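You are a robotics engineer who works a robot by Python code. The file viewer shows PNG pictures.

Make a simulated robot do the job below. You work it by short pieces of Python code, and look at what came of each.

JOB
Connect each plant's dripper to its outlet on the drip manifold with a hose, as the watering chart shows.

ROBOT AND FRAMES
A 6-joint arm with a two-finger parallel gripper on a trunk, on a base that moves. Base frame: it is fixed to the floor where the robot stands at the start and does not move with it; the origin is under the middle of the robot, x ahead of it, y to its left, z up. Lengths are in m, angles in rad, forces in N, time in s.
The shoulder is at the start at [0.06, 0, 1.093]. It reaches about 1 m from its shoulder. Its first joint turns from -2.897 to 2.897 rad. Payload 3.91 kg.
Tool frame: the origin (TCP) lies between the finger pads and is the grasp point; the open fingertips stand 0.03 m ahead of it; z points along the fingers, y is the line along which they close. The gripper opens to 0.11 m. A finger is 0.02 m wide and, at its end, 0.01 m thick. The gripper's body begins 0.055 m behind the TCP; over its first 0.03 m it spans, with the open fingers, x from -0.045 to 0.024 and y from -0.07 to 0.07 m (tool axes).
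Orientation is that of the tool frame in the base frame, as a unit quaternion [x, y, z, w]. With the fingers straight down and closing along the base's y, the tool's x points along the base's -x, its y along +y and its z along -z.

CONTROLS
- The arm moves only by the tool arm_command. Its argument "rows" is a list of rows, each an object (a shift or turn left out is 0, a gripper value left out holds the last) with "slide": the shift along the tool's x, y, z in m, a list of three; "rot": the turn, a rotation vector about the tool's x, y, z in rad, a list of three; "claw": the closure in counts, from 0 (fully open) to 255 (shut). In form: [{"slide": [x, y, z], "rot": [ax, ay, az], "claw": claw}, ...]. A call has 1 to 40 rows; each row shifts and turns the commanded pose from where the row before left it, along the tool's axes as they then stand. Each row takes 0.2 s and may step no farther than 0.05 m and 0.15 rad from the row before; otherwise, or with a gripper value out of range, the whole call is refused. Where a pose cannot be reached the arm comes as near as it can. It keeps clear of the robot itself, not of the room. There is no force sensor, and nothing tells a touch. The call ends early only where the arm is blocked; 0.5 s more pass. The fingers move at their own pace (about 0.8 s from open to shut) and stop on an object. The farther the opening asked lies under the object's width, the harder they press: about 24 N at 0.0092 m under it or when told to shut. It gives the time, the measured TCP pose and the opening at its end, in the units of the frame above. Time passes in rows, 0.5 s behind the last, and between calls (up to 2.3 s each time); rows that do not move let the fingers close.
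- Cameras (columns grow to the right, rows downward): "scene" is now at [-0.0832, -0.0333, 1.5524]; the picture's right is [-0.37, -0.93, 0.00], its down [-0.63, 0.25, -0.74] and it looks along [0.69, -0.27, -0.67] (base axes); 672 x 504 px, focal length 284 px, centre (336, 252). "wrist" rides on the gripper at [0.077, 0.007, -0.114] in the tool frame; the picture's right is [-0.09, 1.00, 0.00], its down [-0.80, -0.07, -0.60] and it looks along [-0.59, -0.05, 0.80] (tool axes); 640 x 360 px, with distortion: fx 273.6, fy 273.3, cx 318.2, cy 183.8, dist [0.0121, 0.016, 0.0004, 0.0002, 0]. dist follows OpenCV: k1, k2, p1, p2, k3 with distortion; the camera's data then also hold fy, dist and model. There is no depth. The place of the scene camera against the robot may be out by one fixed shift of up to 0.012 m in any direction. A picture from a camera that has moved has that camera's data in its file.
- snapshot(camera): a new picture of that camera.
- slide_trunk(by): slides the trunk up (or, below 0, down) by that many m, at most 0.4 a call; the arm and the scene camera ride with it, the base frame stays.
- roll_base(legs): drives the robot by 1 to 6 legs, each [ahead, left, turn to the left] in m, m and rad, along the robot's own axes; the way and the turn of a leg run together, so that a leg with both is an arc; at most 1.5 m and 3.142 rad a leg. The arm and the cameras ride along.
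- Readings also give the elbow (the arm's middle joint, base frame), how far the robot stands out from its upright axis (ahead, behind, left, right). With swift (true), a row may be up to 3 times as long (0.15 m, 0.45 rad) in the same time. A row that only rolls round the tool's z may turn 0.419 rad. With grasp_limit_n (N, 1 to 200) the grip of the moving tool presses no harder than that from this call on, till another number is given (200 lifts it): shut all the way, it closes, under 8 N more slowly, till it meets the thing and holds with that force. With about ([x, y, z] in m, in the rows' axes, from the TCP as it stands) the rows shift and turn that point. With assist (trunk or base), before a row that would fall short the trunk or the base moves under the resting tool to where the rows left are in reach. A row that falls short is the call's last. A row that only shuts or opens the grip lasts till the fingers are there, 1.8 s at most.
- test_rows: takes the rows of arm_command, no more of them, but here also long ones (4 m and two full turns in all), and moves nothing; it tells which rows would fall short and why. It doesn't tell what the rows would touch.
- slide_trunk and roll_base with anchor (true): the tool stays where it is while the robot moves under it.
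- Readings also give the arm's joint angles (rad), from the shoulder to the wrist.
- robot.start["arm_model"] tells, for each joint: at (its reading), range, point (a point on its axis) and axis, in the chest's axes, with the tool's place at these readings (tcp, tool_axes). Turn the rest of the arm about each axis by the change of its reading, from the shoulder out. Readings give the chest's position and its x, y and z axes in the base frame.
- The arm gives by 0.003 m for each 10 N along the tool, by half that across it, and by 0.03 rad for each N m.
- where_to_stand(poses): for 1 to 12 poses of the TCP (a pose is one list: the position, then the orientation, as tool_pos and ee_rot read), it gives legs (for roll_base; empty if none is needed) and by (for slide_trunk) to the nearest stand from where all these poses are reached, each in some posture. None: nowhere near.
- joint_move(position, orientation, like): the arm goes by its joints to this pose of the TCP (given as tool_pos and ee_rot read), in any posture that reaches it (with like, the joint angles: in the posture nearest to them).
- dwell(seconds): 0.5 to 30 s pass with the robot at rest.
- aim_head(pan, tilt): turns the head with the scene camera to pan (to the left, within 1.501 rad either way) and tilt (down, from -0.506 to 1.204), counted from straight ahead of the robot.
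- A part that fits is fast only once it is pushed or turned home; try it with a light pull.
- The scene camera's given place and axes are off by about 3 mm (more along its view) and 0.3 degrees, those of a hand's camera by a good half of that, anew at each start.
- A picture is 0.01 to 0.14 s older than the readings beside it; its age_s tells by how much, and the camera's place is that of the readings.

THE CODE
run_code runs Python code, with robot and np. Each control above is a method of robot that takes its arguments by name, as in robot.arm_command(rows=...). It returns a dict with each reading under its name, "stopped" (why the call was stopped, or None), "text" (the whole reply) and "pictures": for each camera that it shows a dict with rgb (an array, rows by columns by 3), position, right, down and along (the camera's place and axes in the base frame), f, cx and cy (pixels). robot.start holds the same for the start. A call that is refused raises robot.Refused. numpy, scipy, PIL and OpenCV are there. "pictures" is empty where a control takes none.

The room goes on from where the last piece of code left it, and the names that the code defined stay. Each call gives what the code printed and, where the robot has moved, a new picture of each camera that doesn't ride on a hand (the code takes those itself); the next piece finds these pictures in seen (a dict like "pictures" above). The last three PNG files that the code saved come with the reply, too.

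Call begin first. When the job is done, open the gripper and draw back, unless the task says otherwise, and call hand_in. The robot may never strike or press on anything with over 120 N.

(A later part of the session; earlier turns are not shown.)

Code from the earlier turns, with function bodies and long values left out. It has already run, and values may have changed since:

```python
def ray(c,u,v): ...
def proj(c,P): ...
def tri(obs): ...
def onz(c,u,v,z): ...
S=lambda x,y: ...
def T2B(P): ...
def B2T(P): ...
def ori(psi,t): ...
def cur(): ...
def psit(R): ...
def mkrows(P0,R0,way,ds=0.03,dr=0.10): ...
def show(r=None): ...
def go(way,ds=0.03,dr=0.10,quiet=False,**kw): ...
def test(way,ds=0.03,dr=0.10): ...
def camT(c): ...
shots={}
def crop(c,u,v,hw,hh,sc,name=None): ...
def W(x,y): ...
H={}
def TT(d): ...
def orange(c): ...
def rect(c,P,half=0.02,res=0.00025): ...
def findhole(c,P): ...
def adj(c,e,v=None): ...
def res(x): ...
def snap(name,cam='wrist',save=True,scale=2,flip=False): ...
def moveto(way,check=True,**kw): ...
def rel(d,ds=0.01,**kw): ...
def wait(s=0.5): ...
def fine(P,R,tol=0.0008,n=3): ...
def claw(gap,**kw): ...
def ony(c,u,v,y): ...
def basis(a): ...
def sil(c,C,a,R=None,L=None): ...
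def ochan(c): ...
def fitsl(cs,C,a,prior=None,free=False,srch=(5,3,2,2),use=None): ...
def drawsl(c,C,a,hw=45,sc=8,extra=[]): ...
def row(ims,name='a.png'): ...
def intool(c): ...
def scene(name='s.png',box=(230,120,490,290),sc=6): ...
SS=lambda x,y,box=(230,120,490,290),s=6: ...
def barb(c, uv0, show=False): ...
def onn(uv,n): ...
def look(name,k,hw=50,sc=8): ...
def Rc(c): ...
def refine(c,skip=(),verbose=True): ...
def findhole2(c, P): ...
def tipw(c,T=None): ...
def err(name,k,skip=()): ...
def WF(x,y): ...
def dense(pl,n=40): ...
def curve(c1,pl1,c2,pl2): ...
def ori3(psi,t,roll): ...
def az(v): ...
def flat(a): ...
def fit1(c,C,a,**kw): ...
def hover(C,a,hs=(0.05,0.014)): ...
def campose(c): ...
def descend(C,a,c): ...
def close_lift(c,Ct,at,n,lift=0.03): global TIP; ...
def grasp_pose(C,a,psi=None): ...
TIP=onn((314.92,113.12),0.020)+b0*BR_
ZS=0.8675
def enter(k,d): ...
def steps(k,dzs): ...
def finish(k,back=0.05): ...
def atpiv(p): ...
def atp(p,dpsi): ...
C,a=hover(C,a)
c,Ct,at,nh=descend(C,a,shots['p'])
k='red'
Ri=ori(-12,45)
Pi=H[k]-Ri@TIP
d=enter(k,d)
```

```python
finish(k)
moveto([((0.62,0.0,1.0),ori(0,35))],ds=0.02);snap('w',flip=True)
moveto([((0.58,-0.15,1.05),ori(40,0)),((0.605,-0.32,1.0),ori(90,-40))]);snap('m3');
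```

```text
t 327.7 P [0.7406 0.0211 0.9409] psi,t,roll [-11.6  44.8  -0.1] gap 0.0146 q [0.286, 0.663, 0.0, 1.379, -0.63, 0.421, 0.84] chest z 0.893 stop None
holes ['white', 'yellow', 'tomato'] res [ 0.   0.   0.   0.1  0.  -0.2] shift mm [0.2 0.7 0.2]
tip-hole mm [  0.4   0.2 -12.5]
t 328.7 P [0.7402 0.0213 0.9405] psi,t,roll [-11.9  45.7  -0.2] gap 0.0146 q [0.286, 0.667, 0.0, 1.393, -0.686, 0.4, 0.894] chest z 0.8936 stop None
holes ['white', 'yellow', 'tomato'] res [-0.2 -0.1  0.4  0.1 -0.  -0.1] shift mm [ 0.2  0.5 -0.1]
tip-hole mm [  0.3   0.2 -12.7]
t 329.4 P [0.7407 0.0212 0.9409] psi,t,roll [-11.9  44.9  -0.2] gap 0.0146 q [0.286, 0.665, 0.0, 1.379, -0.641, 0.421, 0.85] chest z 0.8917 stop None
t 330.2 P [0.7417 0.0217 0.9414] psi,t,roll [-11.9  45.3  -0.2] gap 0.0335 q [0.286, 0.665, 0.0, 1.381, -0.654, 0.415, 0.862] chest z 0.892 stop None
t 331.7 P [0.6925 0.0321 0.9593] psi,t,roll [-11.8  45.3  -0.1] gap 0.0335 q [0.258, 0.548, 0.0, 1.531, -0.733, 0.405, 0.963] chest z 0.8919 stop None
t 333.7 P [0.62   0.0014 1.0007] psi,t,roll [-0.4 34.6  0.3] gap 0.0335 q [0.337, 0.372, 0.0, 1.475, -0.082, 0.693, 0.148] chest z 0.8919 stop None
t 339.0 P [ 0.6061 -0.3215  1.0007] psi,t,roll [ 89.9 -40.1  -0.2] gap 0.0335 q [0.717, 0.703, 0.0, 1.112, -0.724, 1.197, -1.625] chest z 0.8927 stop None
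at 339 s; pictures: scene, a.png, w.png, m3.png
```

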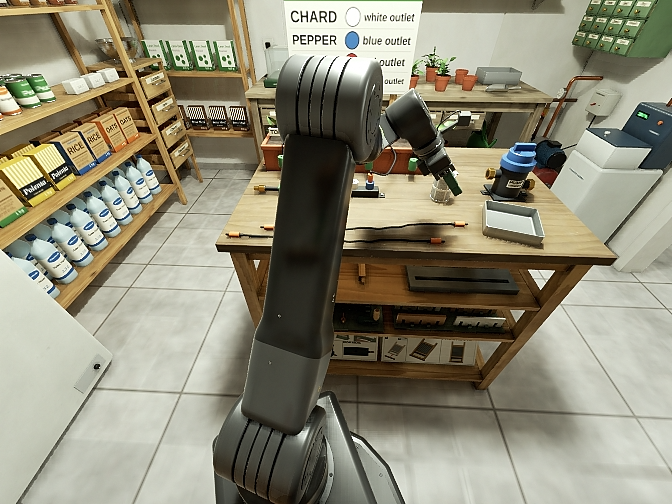

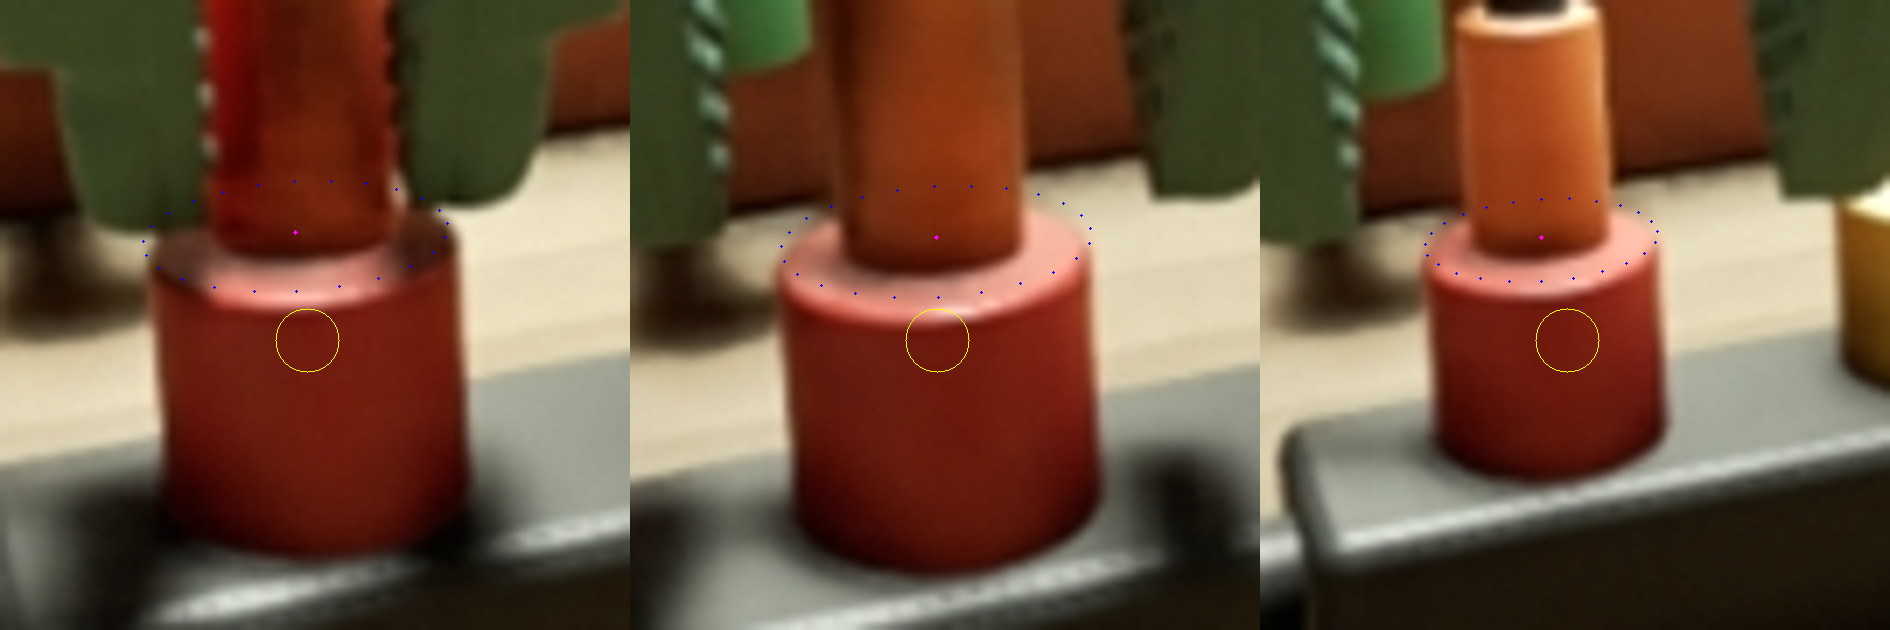

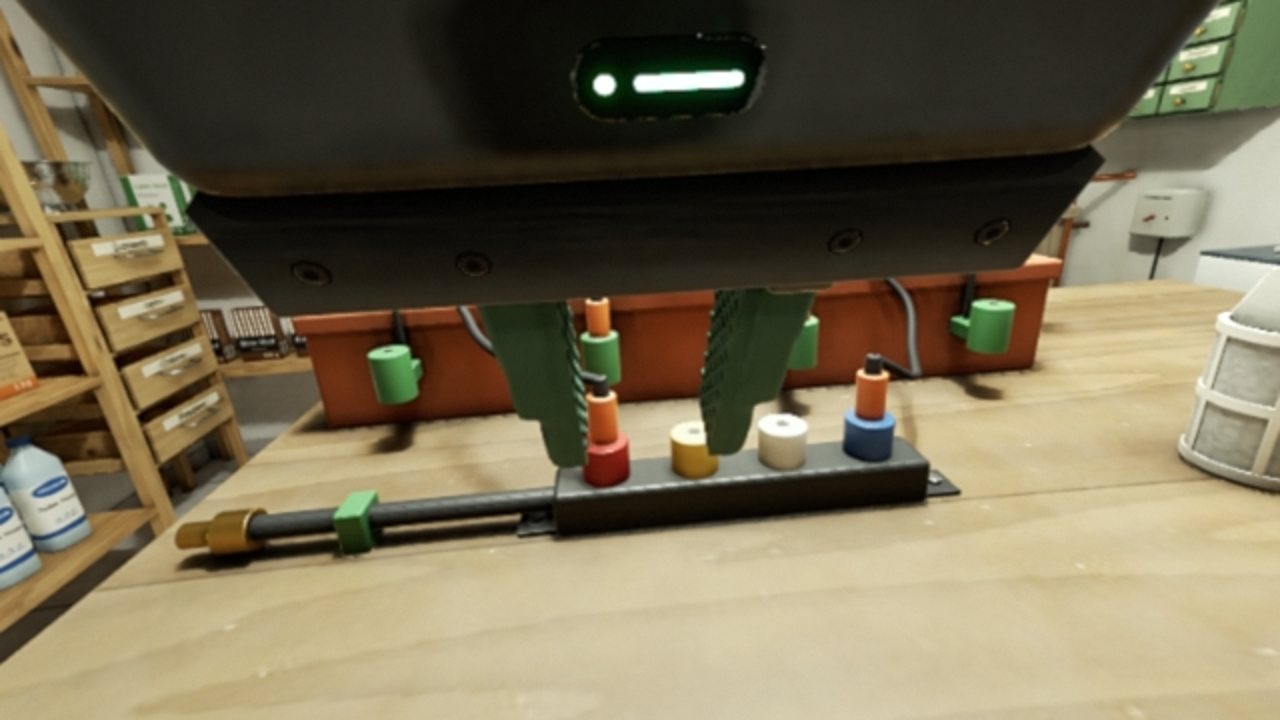

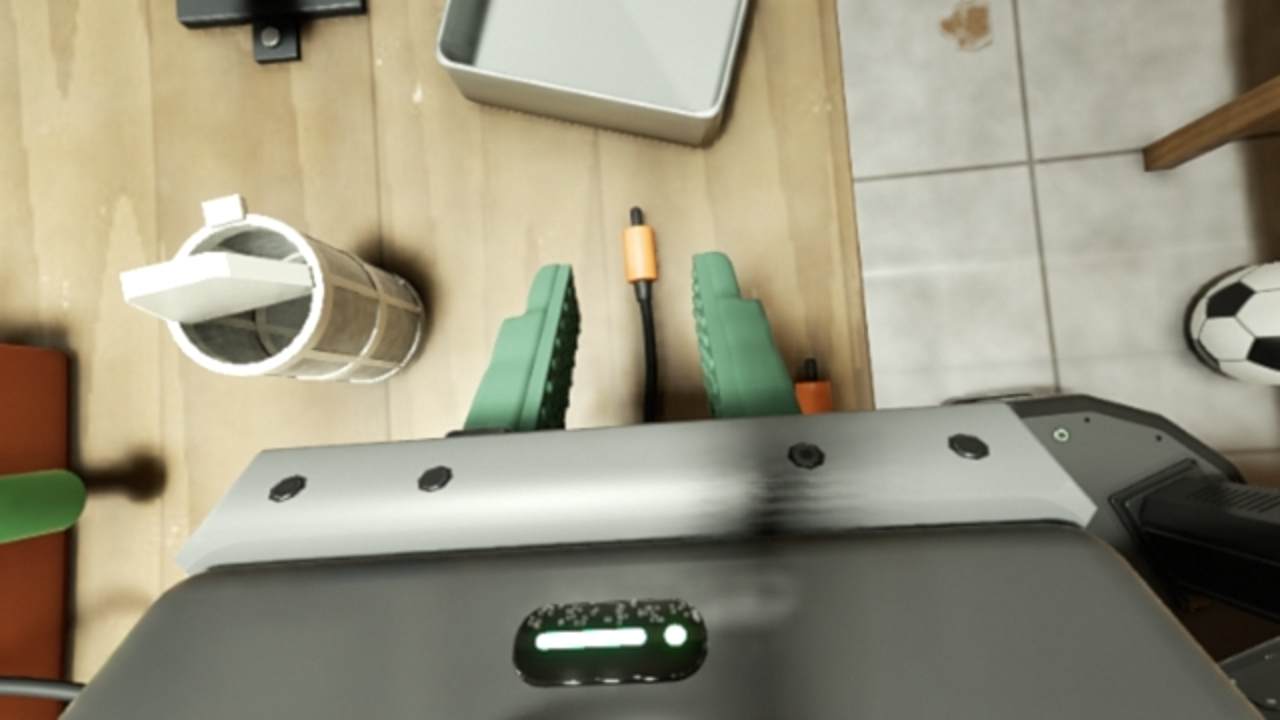

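```python
c=shots['m3']
C=onz(c,*W(640,253),ZS);a=flat(onz(c,*W(636,210),ZS)-C)
C,a,e=fit1(c,C,a);print(C,az(a))
C,a=hover(C,a)
```

```text
[ 0.6073 -0.3814  0.8674] -88.3529443381078
t 340.6 P [ 0.6077 -0.363   0.9395] psi,t,roll [ 92.2 -45.1   0.2] gap 0.0335 q [0.777, 0.782, 0.0, 1.211, -0.888, 1.012, -1.515] chest z 0.8928 stop None
sleeve [ 0.6091 -0.3814  0.8674] az -88.1 tilt 0.02 0.34
t 341.6 P [ 0.6064 -0.3642  0.9001] psi,t,roll [ 91.6 -45.   -0.3] gap 0.0335 q [0.782, 0.824, 0.0, 1.26, -0.935, 0.955, -1.421] chest z 0.8927 stop None
sleeve [ 0.6073 -0.3814  0.8672] az -88.6 tilt 0.06 0.55
at 342 s; pictures: scene, a.png
```

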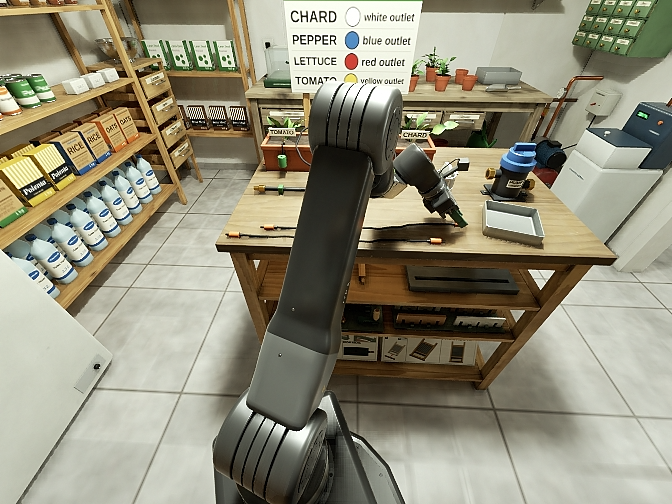

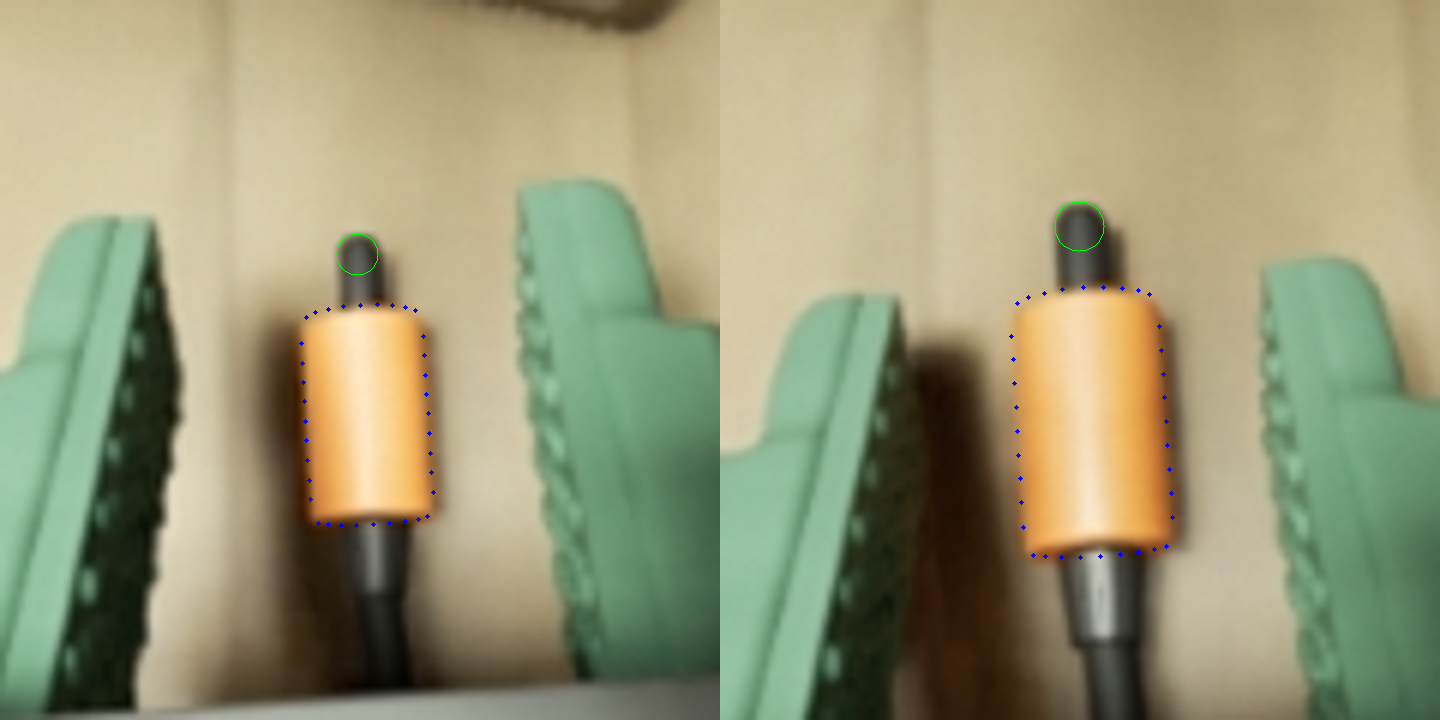

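```python
c,Ct,at,nh=descend(C,a,shots['p'])
close_lift(c,Ct,at,0.020)
k='chard';Ri=ori(-18,45);Pi=H[k]-Ri@TIP;print(Pi)
moveto([((0.607,-0.35,1.0),ori(85,-25)),((0.64,-0.30,1.06),ori(45,20)),((0.72,-0.27,1.05),ori(0,42)),((0.80,-0.265,1.02),Ri)],ds=0.015,dr=0.08)
snap('w',flip=True);scene(box=(230,100,490,270));
```

```text
t 342.3 P [ 0.6091 -0.363   0.8883] psi,t,roll [ 91.8 -45.   -0.2] gap 0.0336 q [0.784, 0.841, 0.0, 1.267, -0.951, 0.939, -1.396] chest z 0.8928 stop None
b,n,y 0.019130902252646603 0.02390289755132672 0.0014262215913077975 tilt -0.05395055534516863 0.00293710742203415 n by height 0.020977365311641294
t 343.1 P [ 0.6083 -0.3626  0.8884] psi,t,roll [ 91.6 -45.2   0. ] gap 0.0142 q [0.782, 0.841, 0.0, 1.271, -0.953, 0.941, -1.393] chest z 0.8928 stop None
t 344.4 P [ 0.6072 -0.3639  0.9188] psi,t,roll [ 91.6 -45.   -0.1] gap 0.0142 q [0.78, 0.806, 0.0, 1.239, -0.915, 0.979, -1.459] chest z 0.8927 stop None
barb px [316.9625 114.3137   5.81     0.3438] b 0.03914373449127271 y 0.0021037664306769793
barb px [315.3227 113.485    5.6731   0.3626] b 0.03975392517556288 y 0.0011469743523395259
barb px [314.8437 112.4107   4.7724   0.0911] b 0.040459833614470975 y 0.0008987504488174453
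[ 0.8572 -0.2756  0.9786]
t 352.1 P [ 0.8017 -0.2622  1.0205] psi,t,roll [-17.9  45.    0.1] gap 0.0141 q [0.71, 0.85, 0.0, 0.719, -0.03, 0.787, 0.044] chest z 0.8927 stop None
at 353 s; pictures: scene, a.png, w.png, s.png
```

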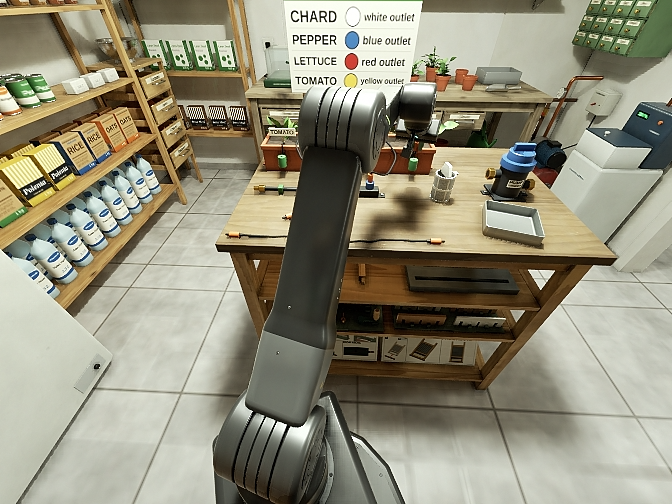

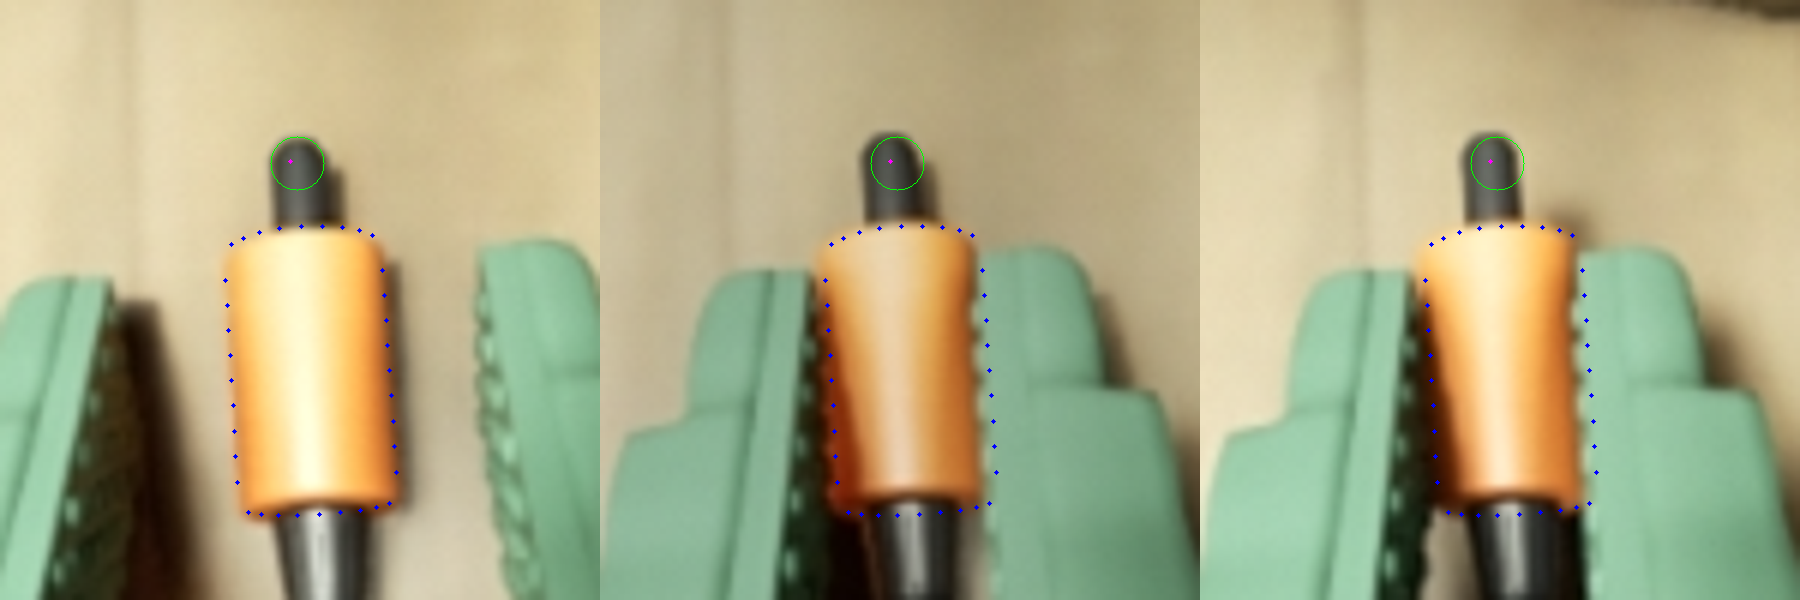

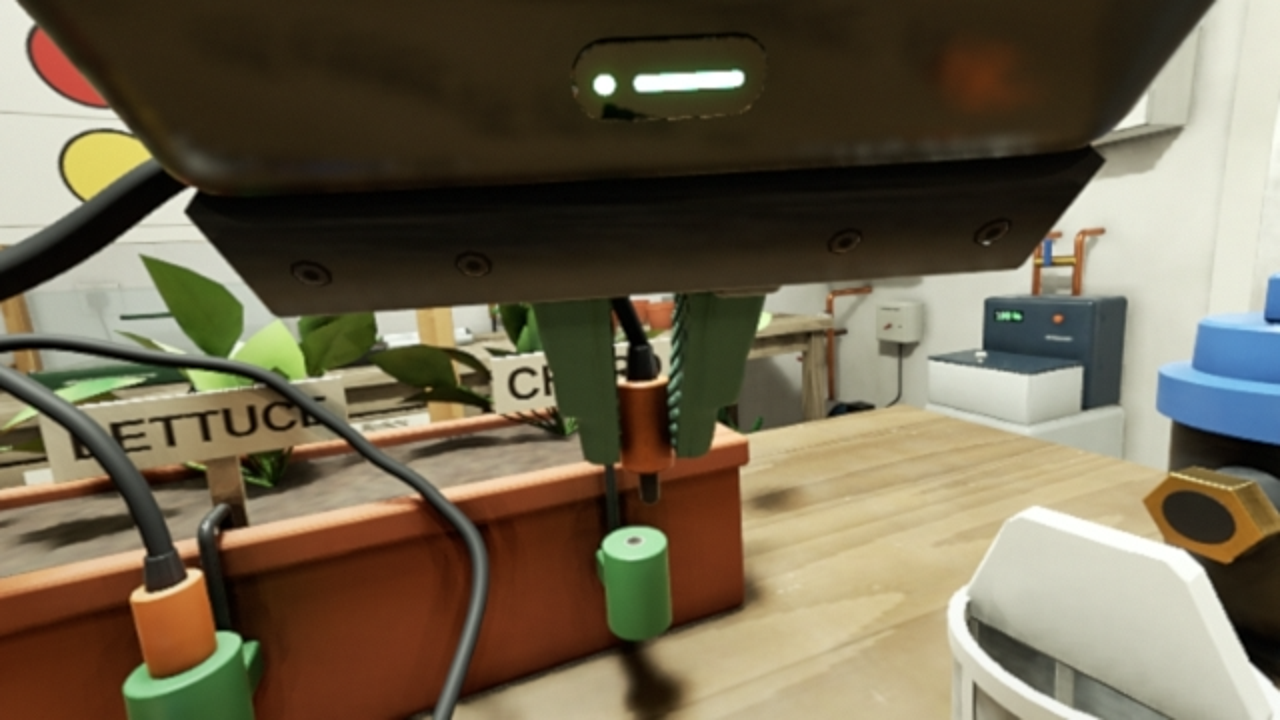

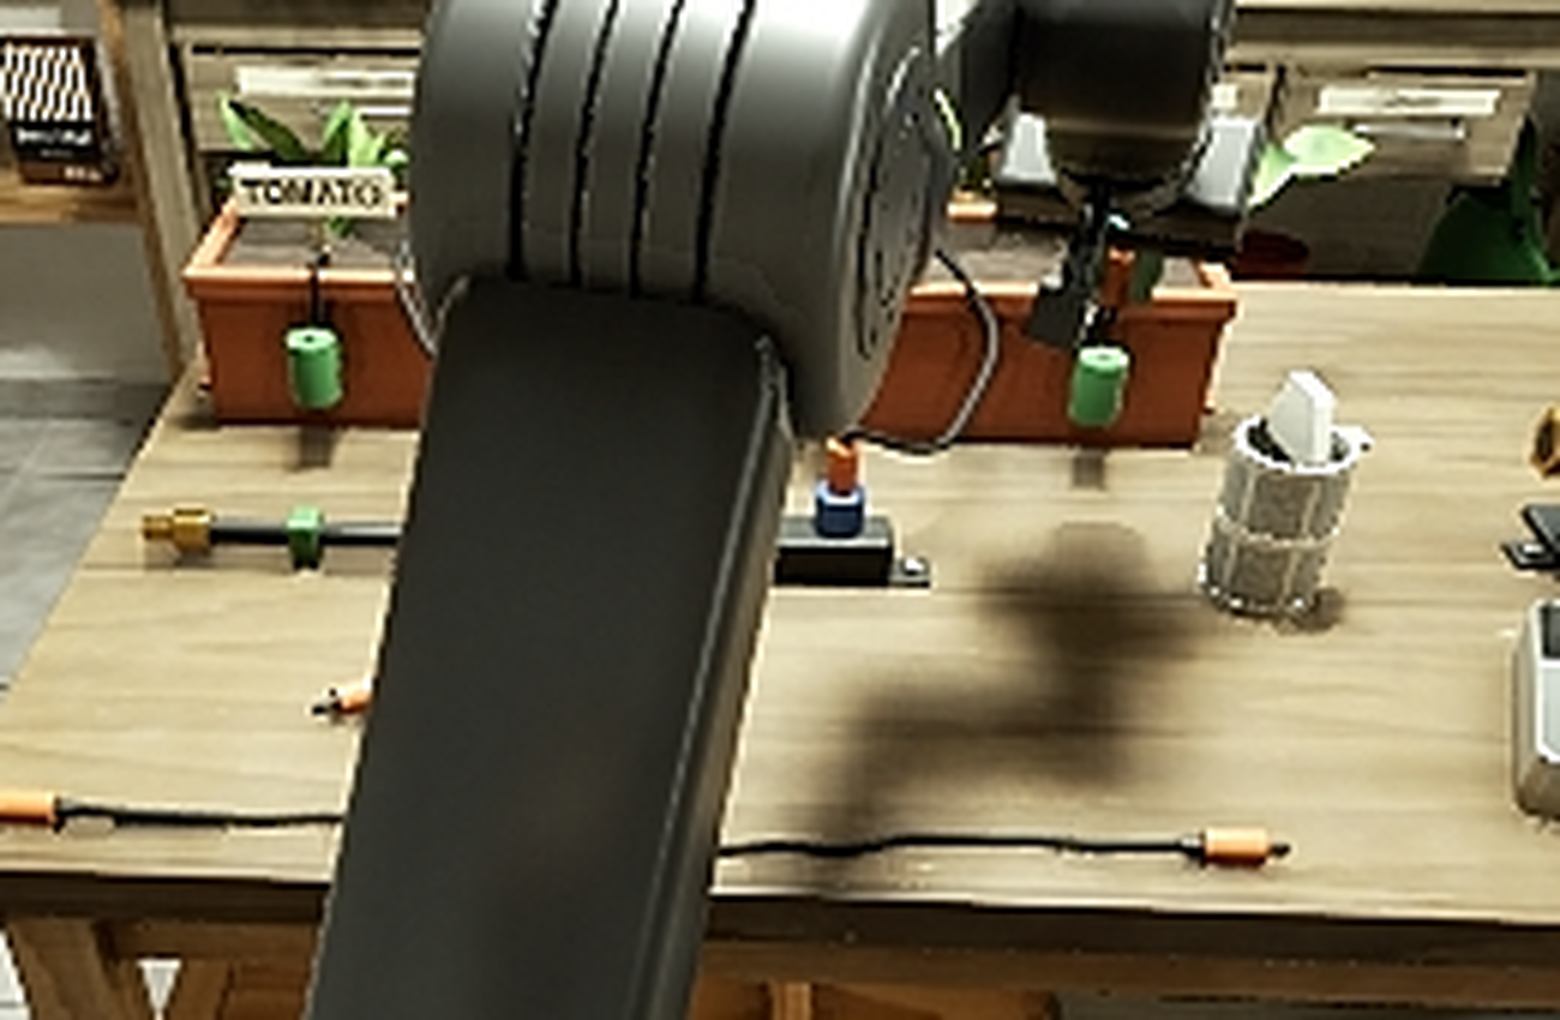

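```python
c=shots['w']
h1=tri([(c,*WF(1033,509)),(shots['m3'],*W(122,273))]);h2=tri([(c,*WF(1183,546)),(shots['m3'],*W(222,253))]);print(h1,h2)
Pf=Pi+[0,0,-0.014]
for hh in(h1[0],h2[0]): print('handle in tool frame when seated',Ri.T@(hh-Pf))
moveto([(Pi+[-0.005,0.002,0.03],Ri),(Pi+[0,0,0.009],Ri)],ds=0.008)
im=look('i1',k);im.save('a.png');d=err('i1',k);snap('w',flip=True);
```

```text
(array([ 0.7671, -0.3581,  0.9758]), [[0.1, 0.1], [0.2, -0.0]]) (array([ 0.7372, -0.3622,  0.9769]), [[-5.2, -4.7], [-4.4, -0.2]])
handle in tool frame when seated [ 0.0346 -0.1063 -0.0505]
handle in tool frame when seated [ 0.0531 -0.1195 -0.0705]
t 359.0 P [ 0.8556 -0.2773  0.9866] psi,t,roll [-17.8  45.    0.2] gap 0.0141 q [0.71, 1.037, 0.0, 0.459, -0.028, 0.86, 0.042] chest z 0.8927 stop None
holes ['chard'] res [0.1 0.1] shift mm [0.8 1.6 0.9]
tip-hole mm [-0.2 -1.3  7.9]
at 359 s; pictures: scene, a.png, w.png
```

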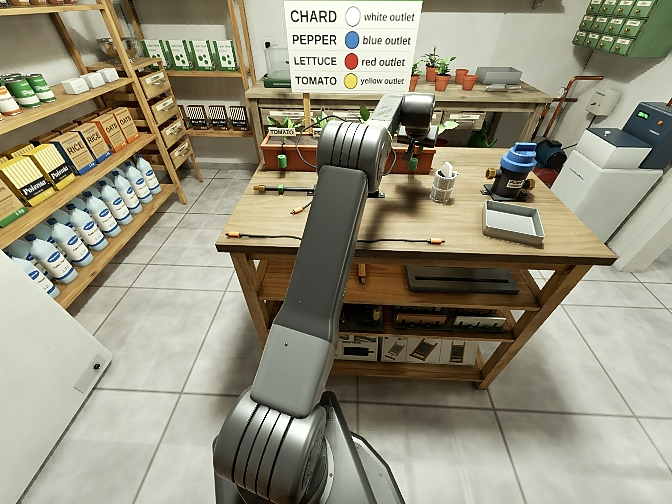

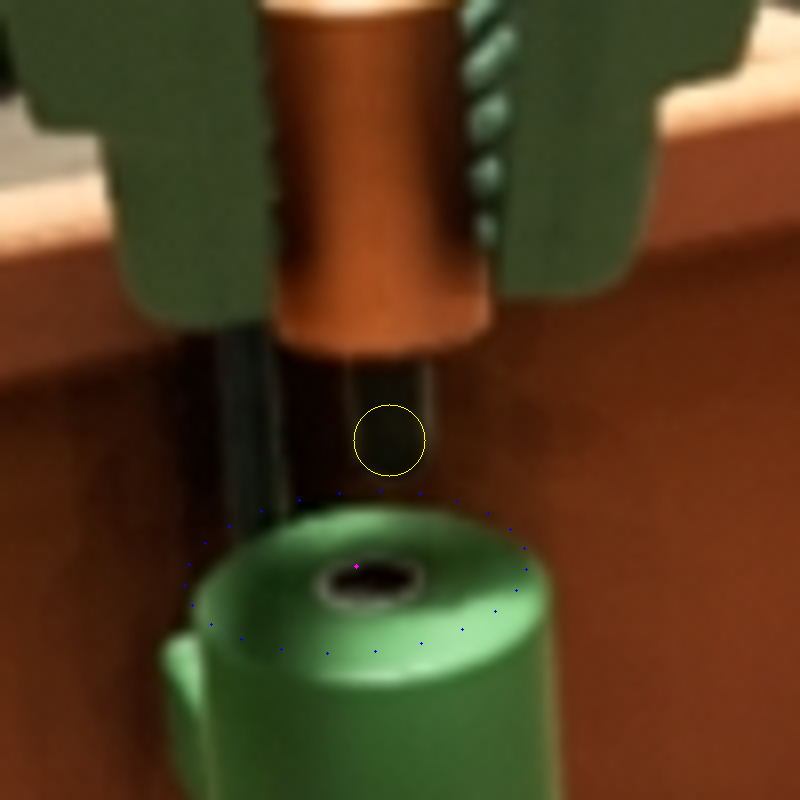

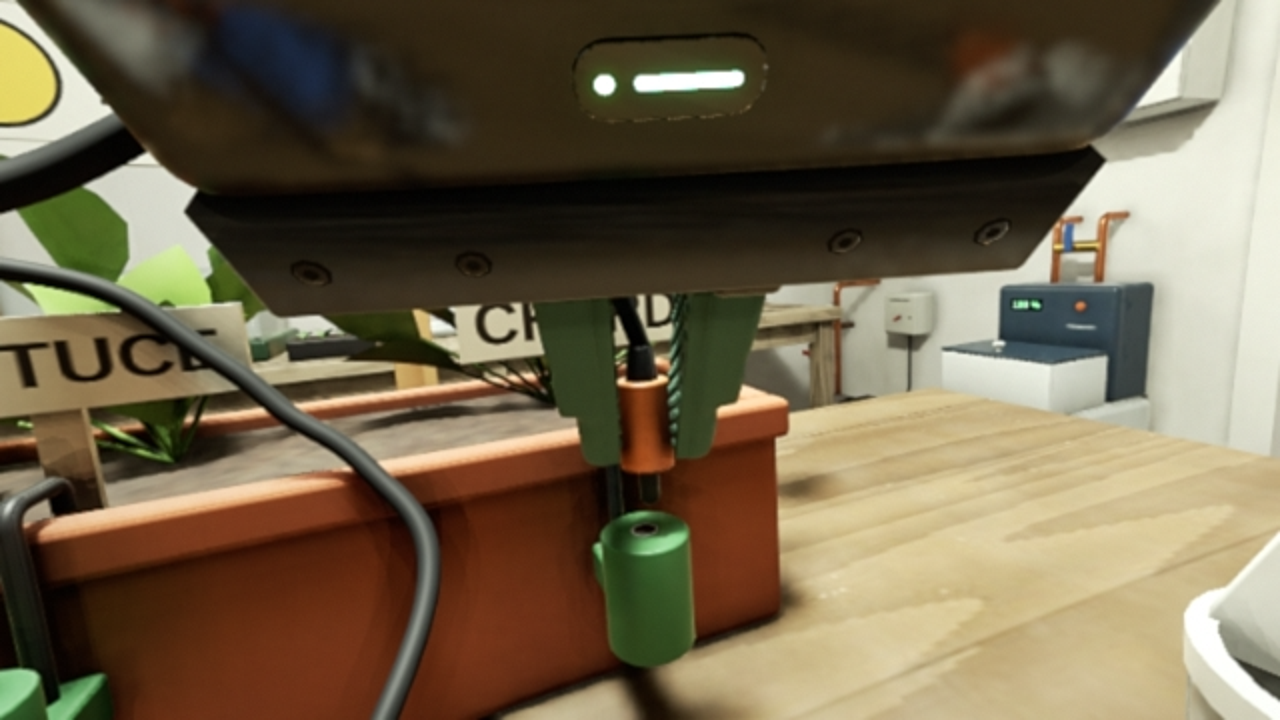

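```python
d=enter(k,d)
```

```text
t 360.5 P [ 0.8564 -0.2761  0.9815] psi,t,roll [-17.8  45.    0.2] gap 0.0141 q [0.709, 1.035, 0.0, 0.475, -0.03, 0.845, 0.044] chest z 0.8927 stop None
holes ['chard'] res [ 0.1 -0. ] shift mm [ 0.1  0.8 -0.2]
tip-hole mm [-1.1 -0.1  3.8]
t 362.5 P [ 0.8552 -0.2747  0.9741] psi,t,roll [-17.7  45.3   0.3] gap 0.0141 q [0.709, 1.035, 0.0, 0.499, -0.026, 0.813, 0.044] chest z 0.8928 stop None
holes [] res [] shift mm [0. 0. 0.]
tip-hole mm [ 0.3  0.6 -3.2]
at 363 s; pictures: scene, a.png
```

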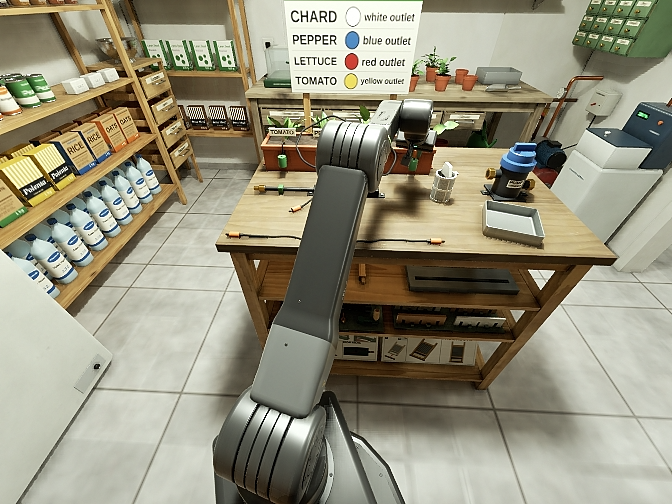

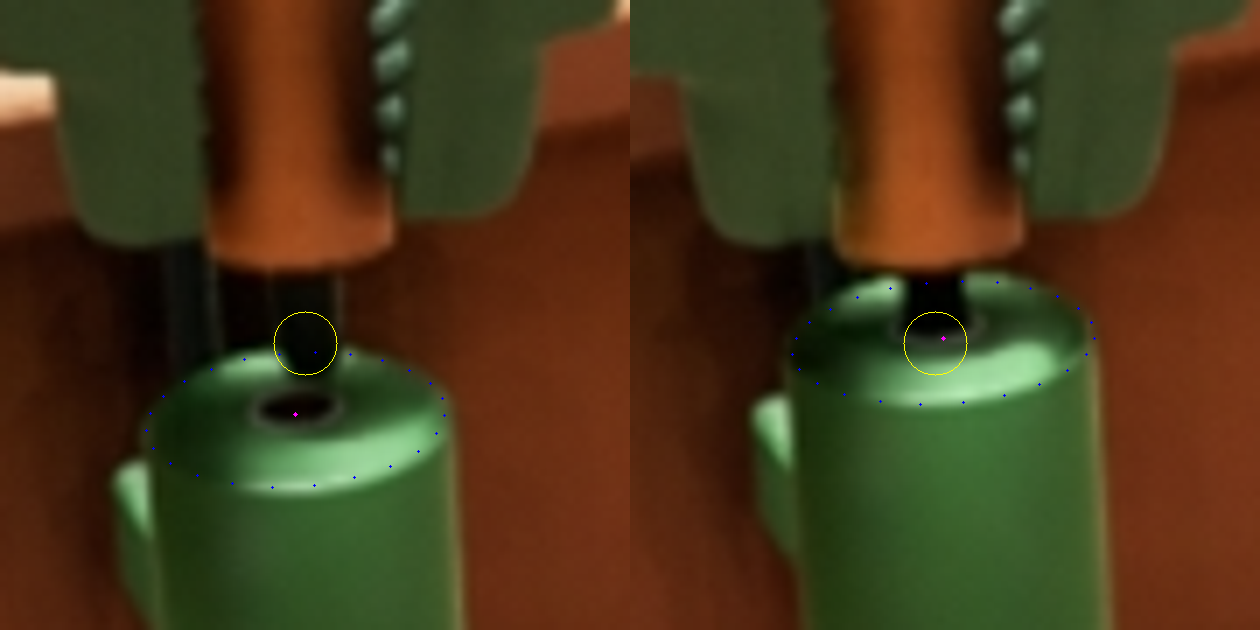

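```python
steps(k,[-0.007,-0.005,-0.003])
```

```text
t 366.6 P [ 0.8564 -0.2757  0.9702] psi,t,roll [-17.6  45.8   0.3] gap 0.0141 q [0.707, 1.035, 0.0, 0.515, -0.028, 0.794, 0.045] chest z 0.8929 stop None
holes [] res [] shift mm [0. 0. 0.]
tip-hole mm [-1.7 -0.1 -7.2]
t 368.0 P [ 0.8558 -0.2761  0.9662] psi,t,roll [-17.6  45.8   0.3] gap 0.0141 q [0.707, 1.035, 0.0, 0.527, -0.031, 0.778, 0.047] chest z 0.8927 stop None
holes [] res [] shift mm [0. 0. 0.]
tip-hole mm [ -0.8  -0.1 -12.8]
t 369.1 P [ 0.8556 -0.2761  0.966 ] psi,t,roll [-17.8  46.2   0.3] gap 0.0141 q [0.707, 1.035, 0.0, 0.532, -0.03, 0.77, 0.047] chest z 0.8929 stop None
holes [] res [] shift mm [0. 0. 0.]
tip-hole mm [  0.6  -1.  -12.7]
at 370 s; pictures: scene, a.png
```

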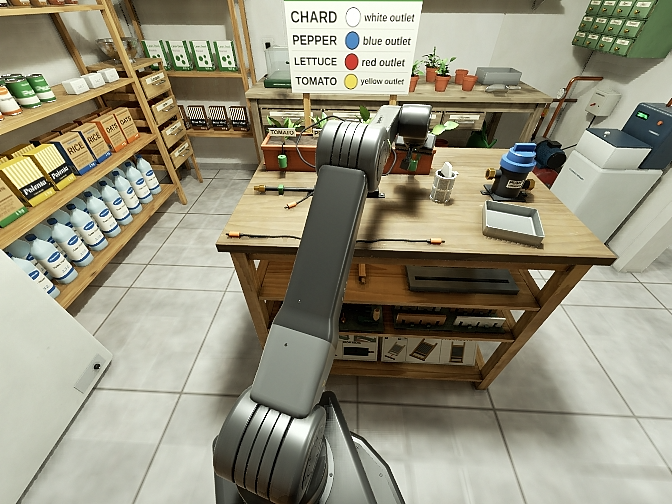

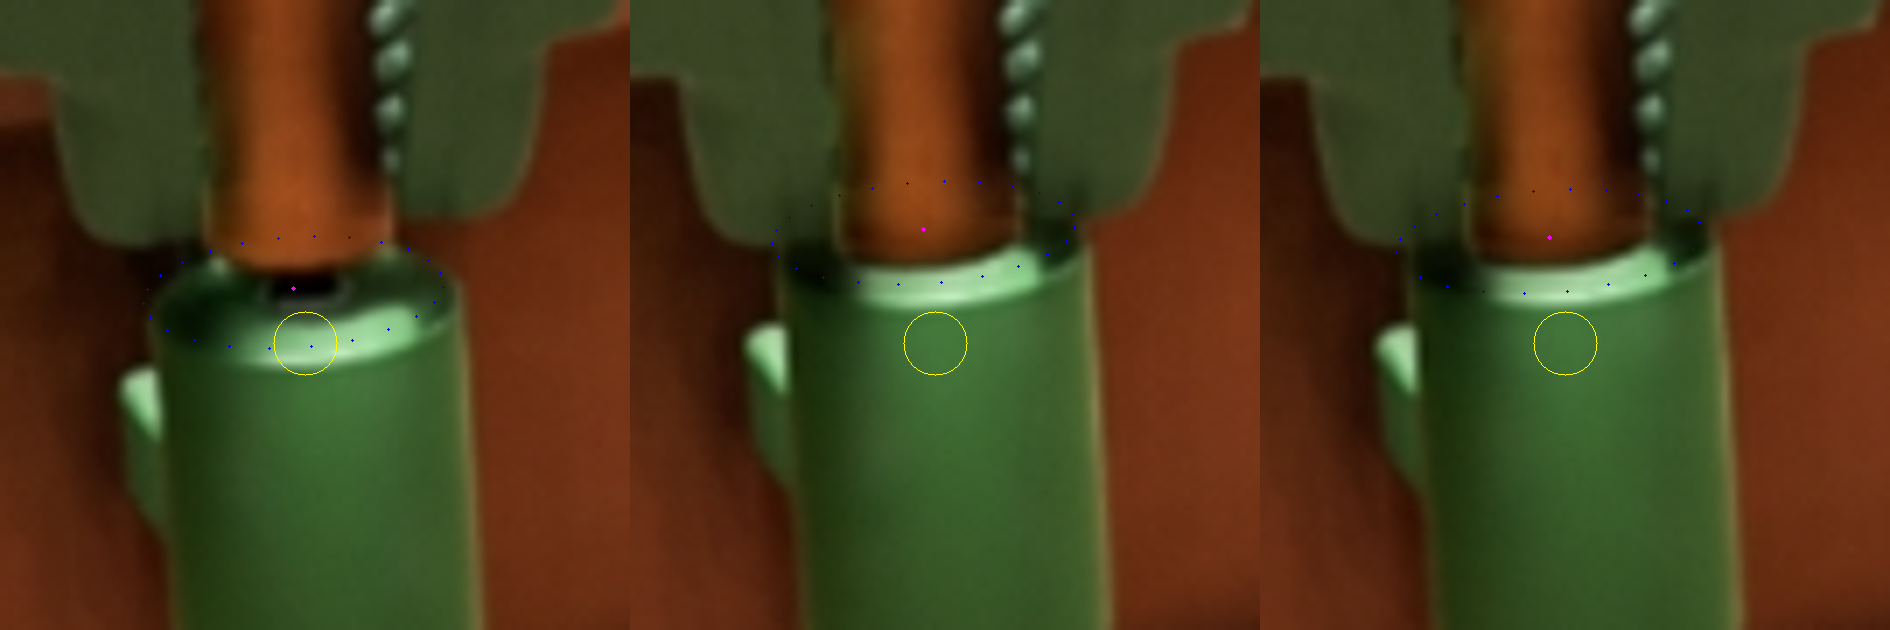

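```python
finish(k,back=0.035)
moveto([((0.76,-0.265,1.005),ori(-12,45))],ds=0.01);snap('w',flip=True)
moveto([((0.62,-0.27,1.03),ori(0,40))],ds=0.015);snap('w2',flip=True)
```

```text
t 373.1 P [ 0.8567 -0.275   0.9656] psi,t,roll [-17.8  44.7   0.1] gap 0.0141 q [0.705, 1.042, 0.0, 0.503, -0.031, 0.815, 0.049] chest z 0.8904 stop None
holes [] res [] shift mm [0. 0. 0.]
tip-hole mm [ -2.9  -0.7 -12.9]
t 374.1 P [ 0.8561 -0.2747  0.9652] psi,t,roll [-17.7  45.8   0.1] gap 0.0141 q [0.705, 1.038, 0.0, 0.525, -0.037, 0.78, 0.051] chest z 0.8932 stop None
holes [] res [] shift mm [0. 0. 0.]
tip-hole mm [ -0.4  -1.3 -11.7]
t 374.8 P [ 0.8566 -0.2749  0.9655] psi,t,roll [-17.8  44.9   0.1] gap 0.0141 q [0.705, 1.042, 0.0, 0.504, -0.033, 0.812, 0.049] chest z 0.8922 stop None
t 375.9 P [ 0.8587 -0.2747  0.9663] psi,t,roll [-18.   44.7  -0. ] gap 0.0343 q [0.705, 1.045, 0.0, 0.499, -0.033, 0.815, 0.051] chest z 0.8924 stop None
t 377.2 P [ 0.8248 -0.2638  0.9787] psi,t,roll [-17.9  44.7   0.1] gap 0.0343 q [0.703, 0.932, 0.0, 0.682, -0.038, 0.745, 0.058] chest z 0.8924 stop None
t 379.0 P [ 0.7604 -0.2645  1.0051] psi,t,roll [-12.2  45.2  -0.2] gap 0.0343 q [0.756, 0.761, 0.0, 0.892, 0.12, 0.703, -0.176] chest z 0.8924 stop None
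t 382.1 P [ 0.6187 -0.2727  1.0292] psi,t,roll [-0.1 40.3 -0.1] gap 0.0343 q [0.916, 0.51, 0.0, 1.147, 0.396, 0.88, -0.642] chest z 0.8924 stop None
at 382 s; pictures: scene, a.png, w.png, w2.png
```

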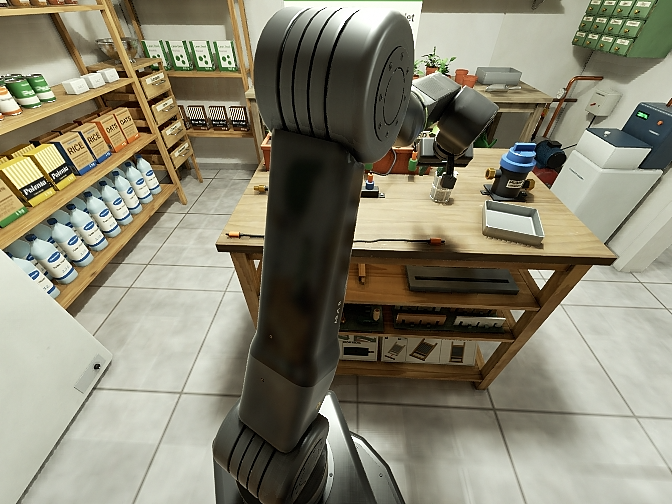

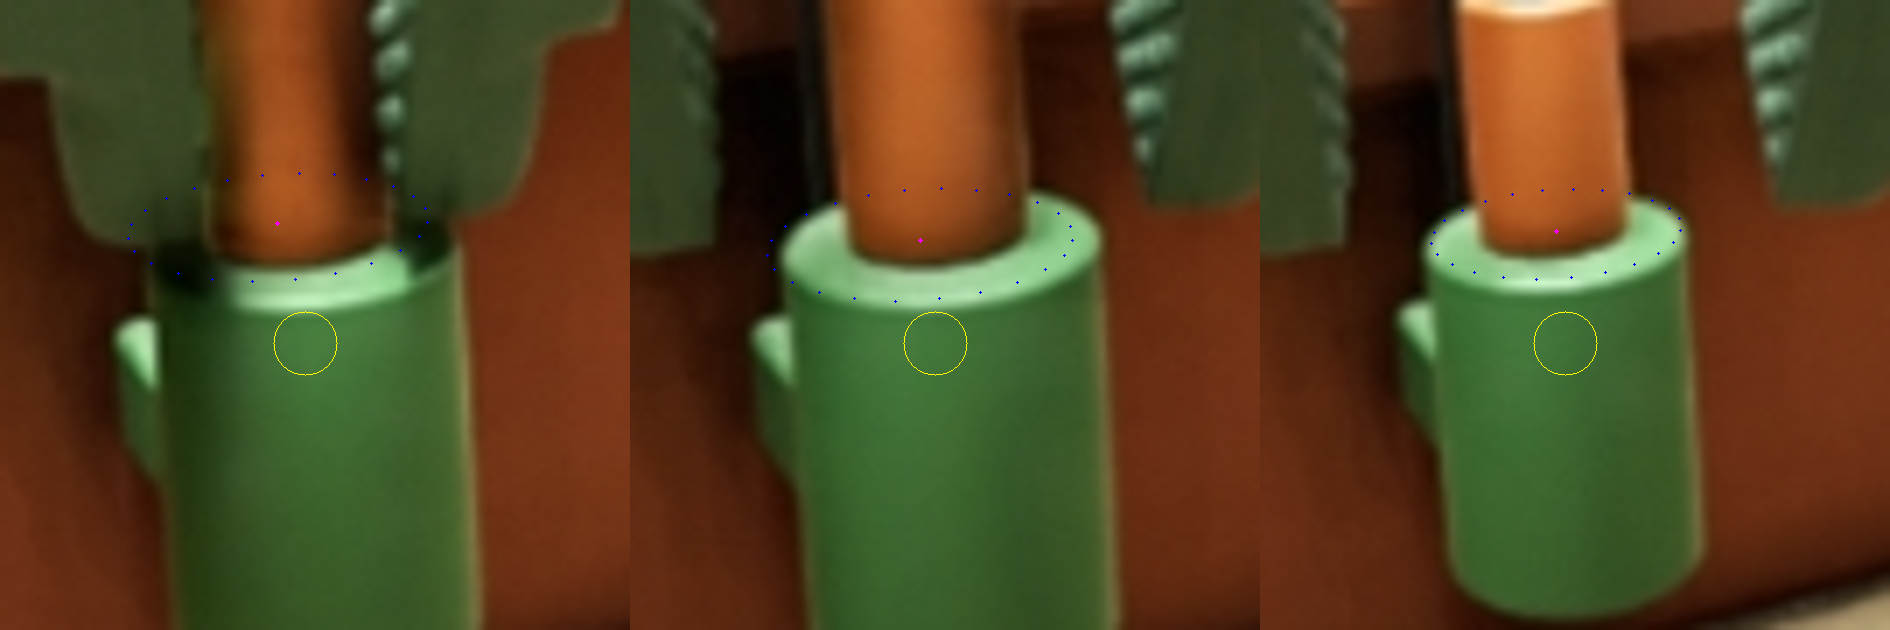

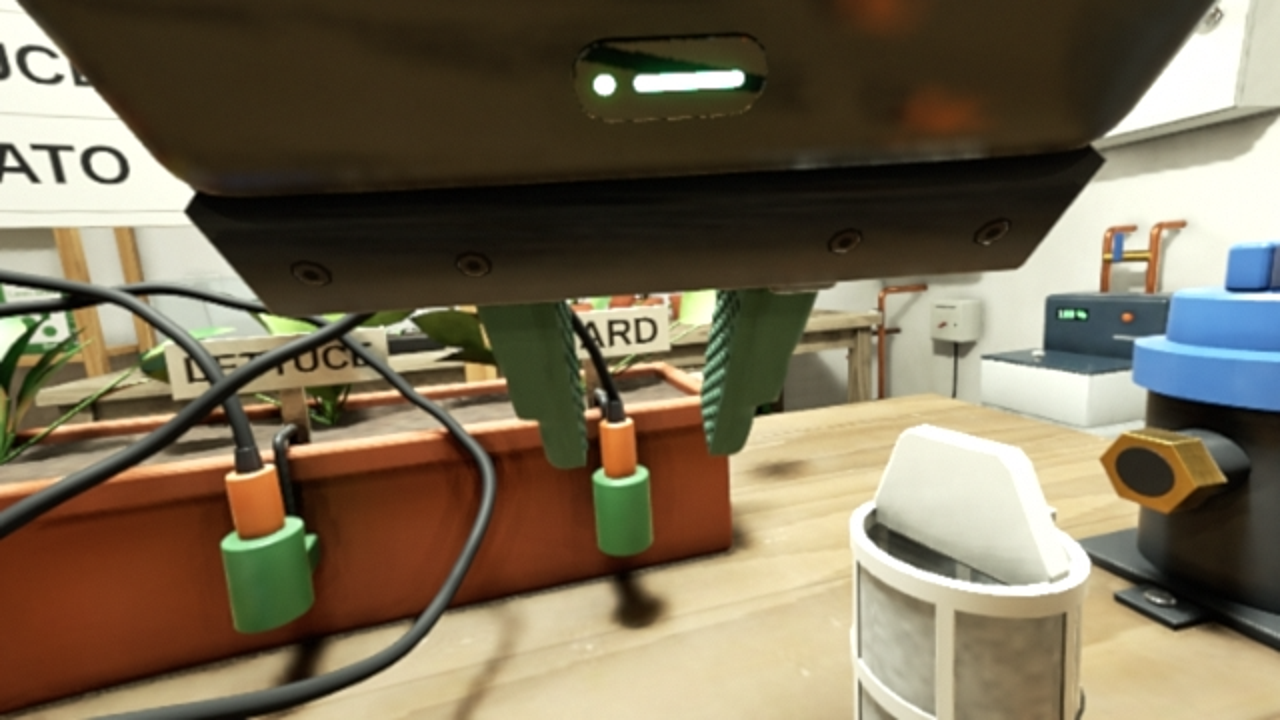

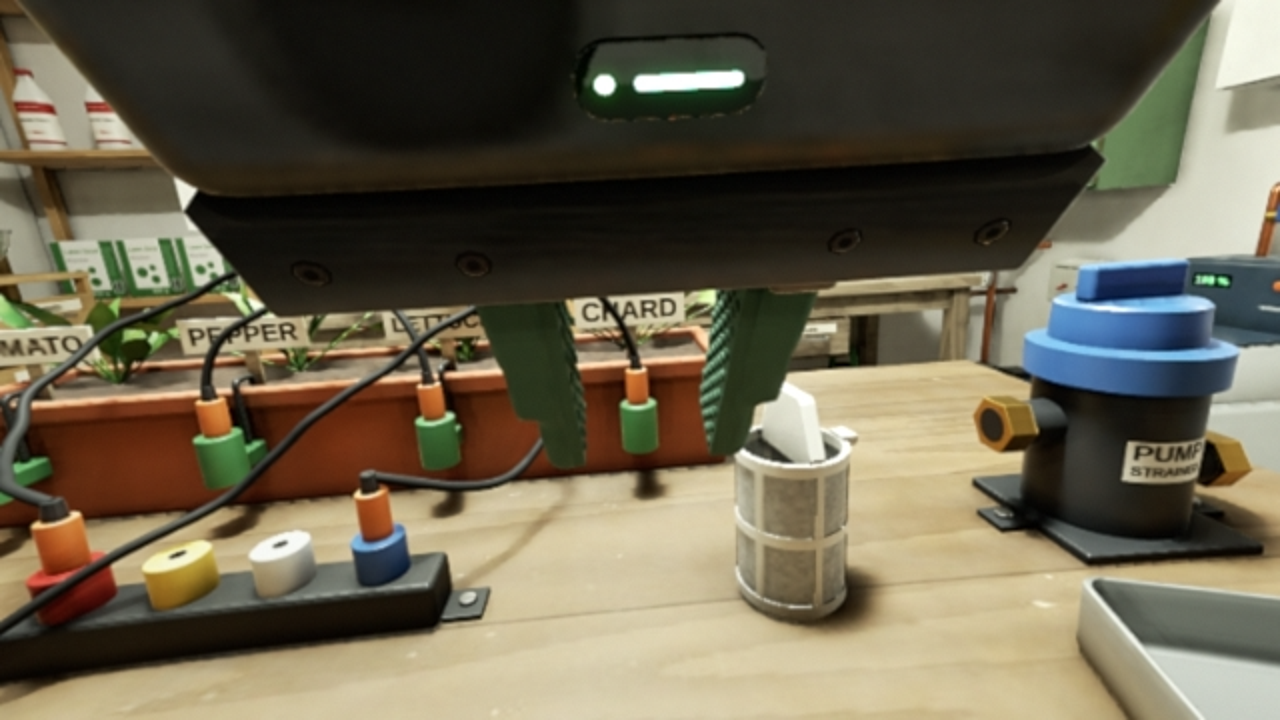

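```python
moveto([((0.54,-0.2,1.08),ori(0,15)),((0.55,0.06,1.08),ori(-20,0))]);claw(0.11);snap('q1',flip=True)
moveto([((0.64,0.09,1.04),ori(-70,-32))]);snap('q2');scene(box=(230,100,490,270));
```

```text
t 385.8 P [0.5504 0.0598 1.0806] psi,t,roll [-19.9  -0.4  -0. ] gap 0.0343 q [0.23, 0.421, 0.0, 1.063, 0.002, 1.662, 0.546] chest z 0.8932 stop None
t 387.2 P [0.5501 0.0595 1.0804] psi,t,roll [-19.9  -0.5  -0.1] gap 0.11 q [0.23, 0.422, 0.0, 1.063, 0.003, 1.663, 0.546] chest z 0.8932 stop None
t 389.9 P [0.6387 0.0894 1.0421] psi,t,roll [-70.1 -32.    0.3] gap 0.11 q [0.401, 0.73, 0.0, 0.691, 0.553, 1.862, 1.374] chest z 0.8932 stop None
at 390 s; pictures: scene, q1.png, q2.png, s.png
```

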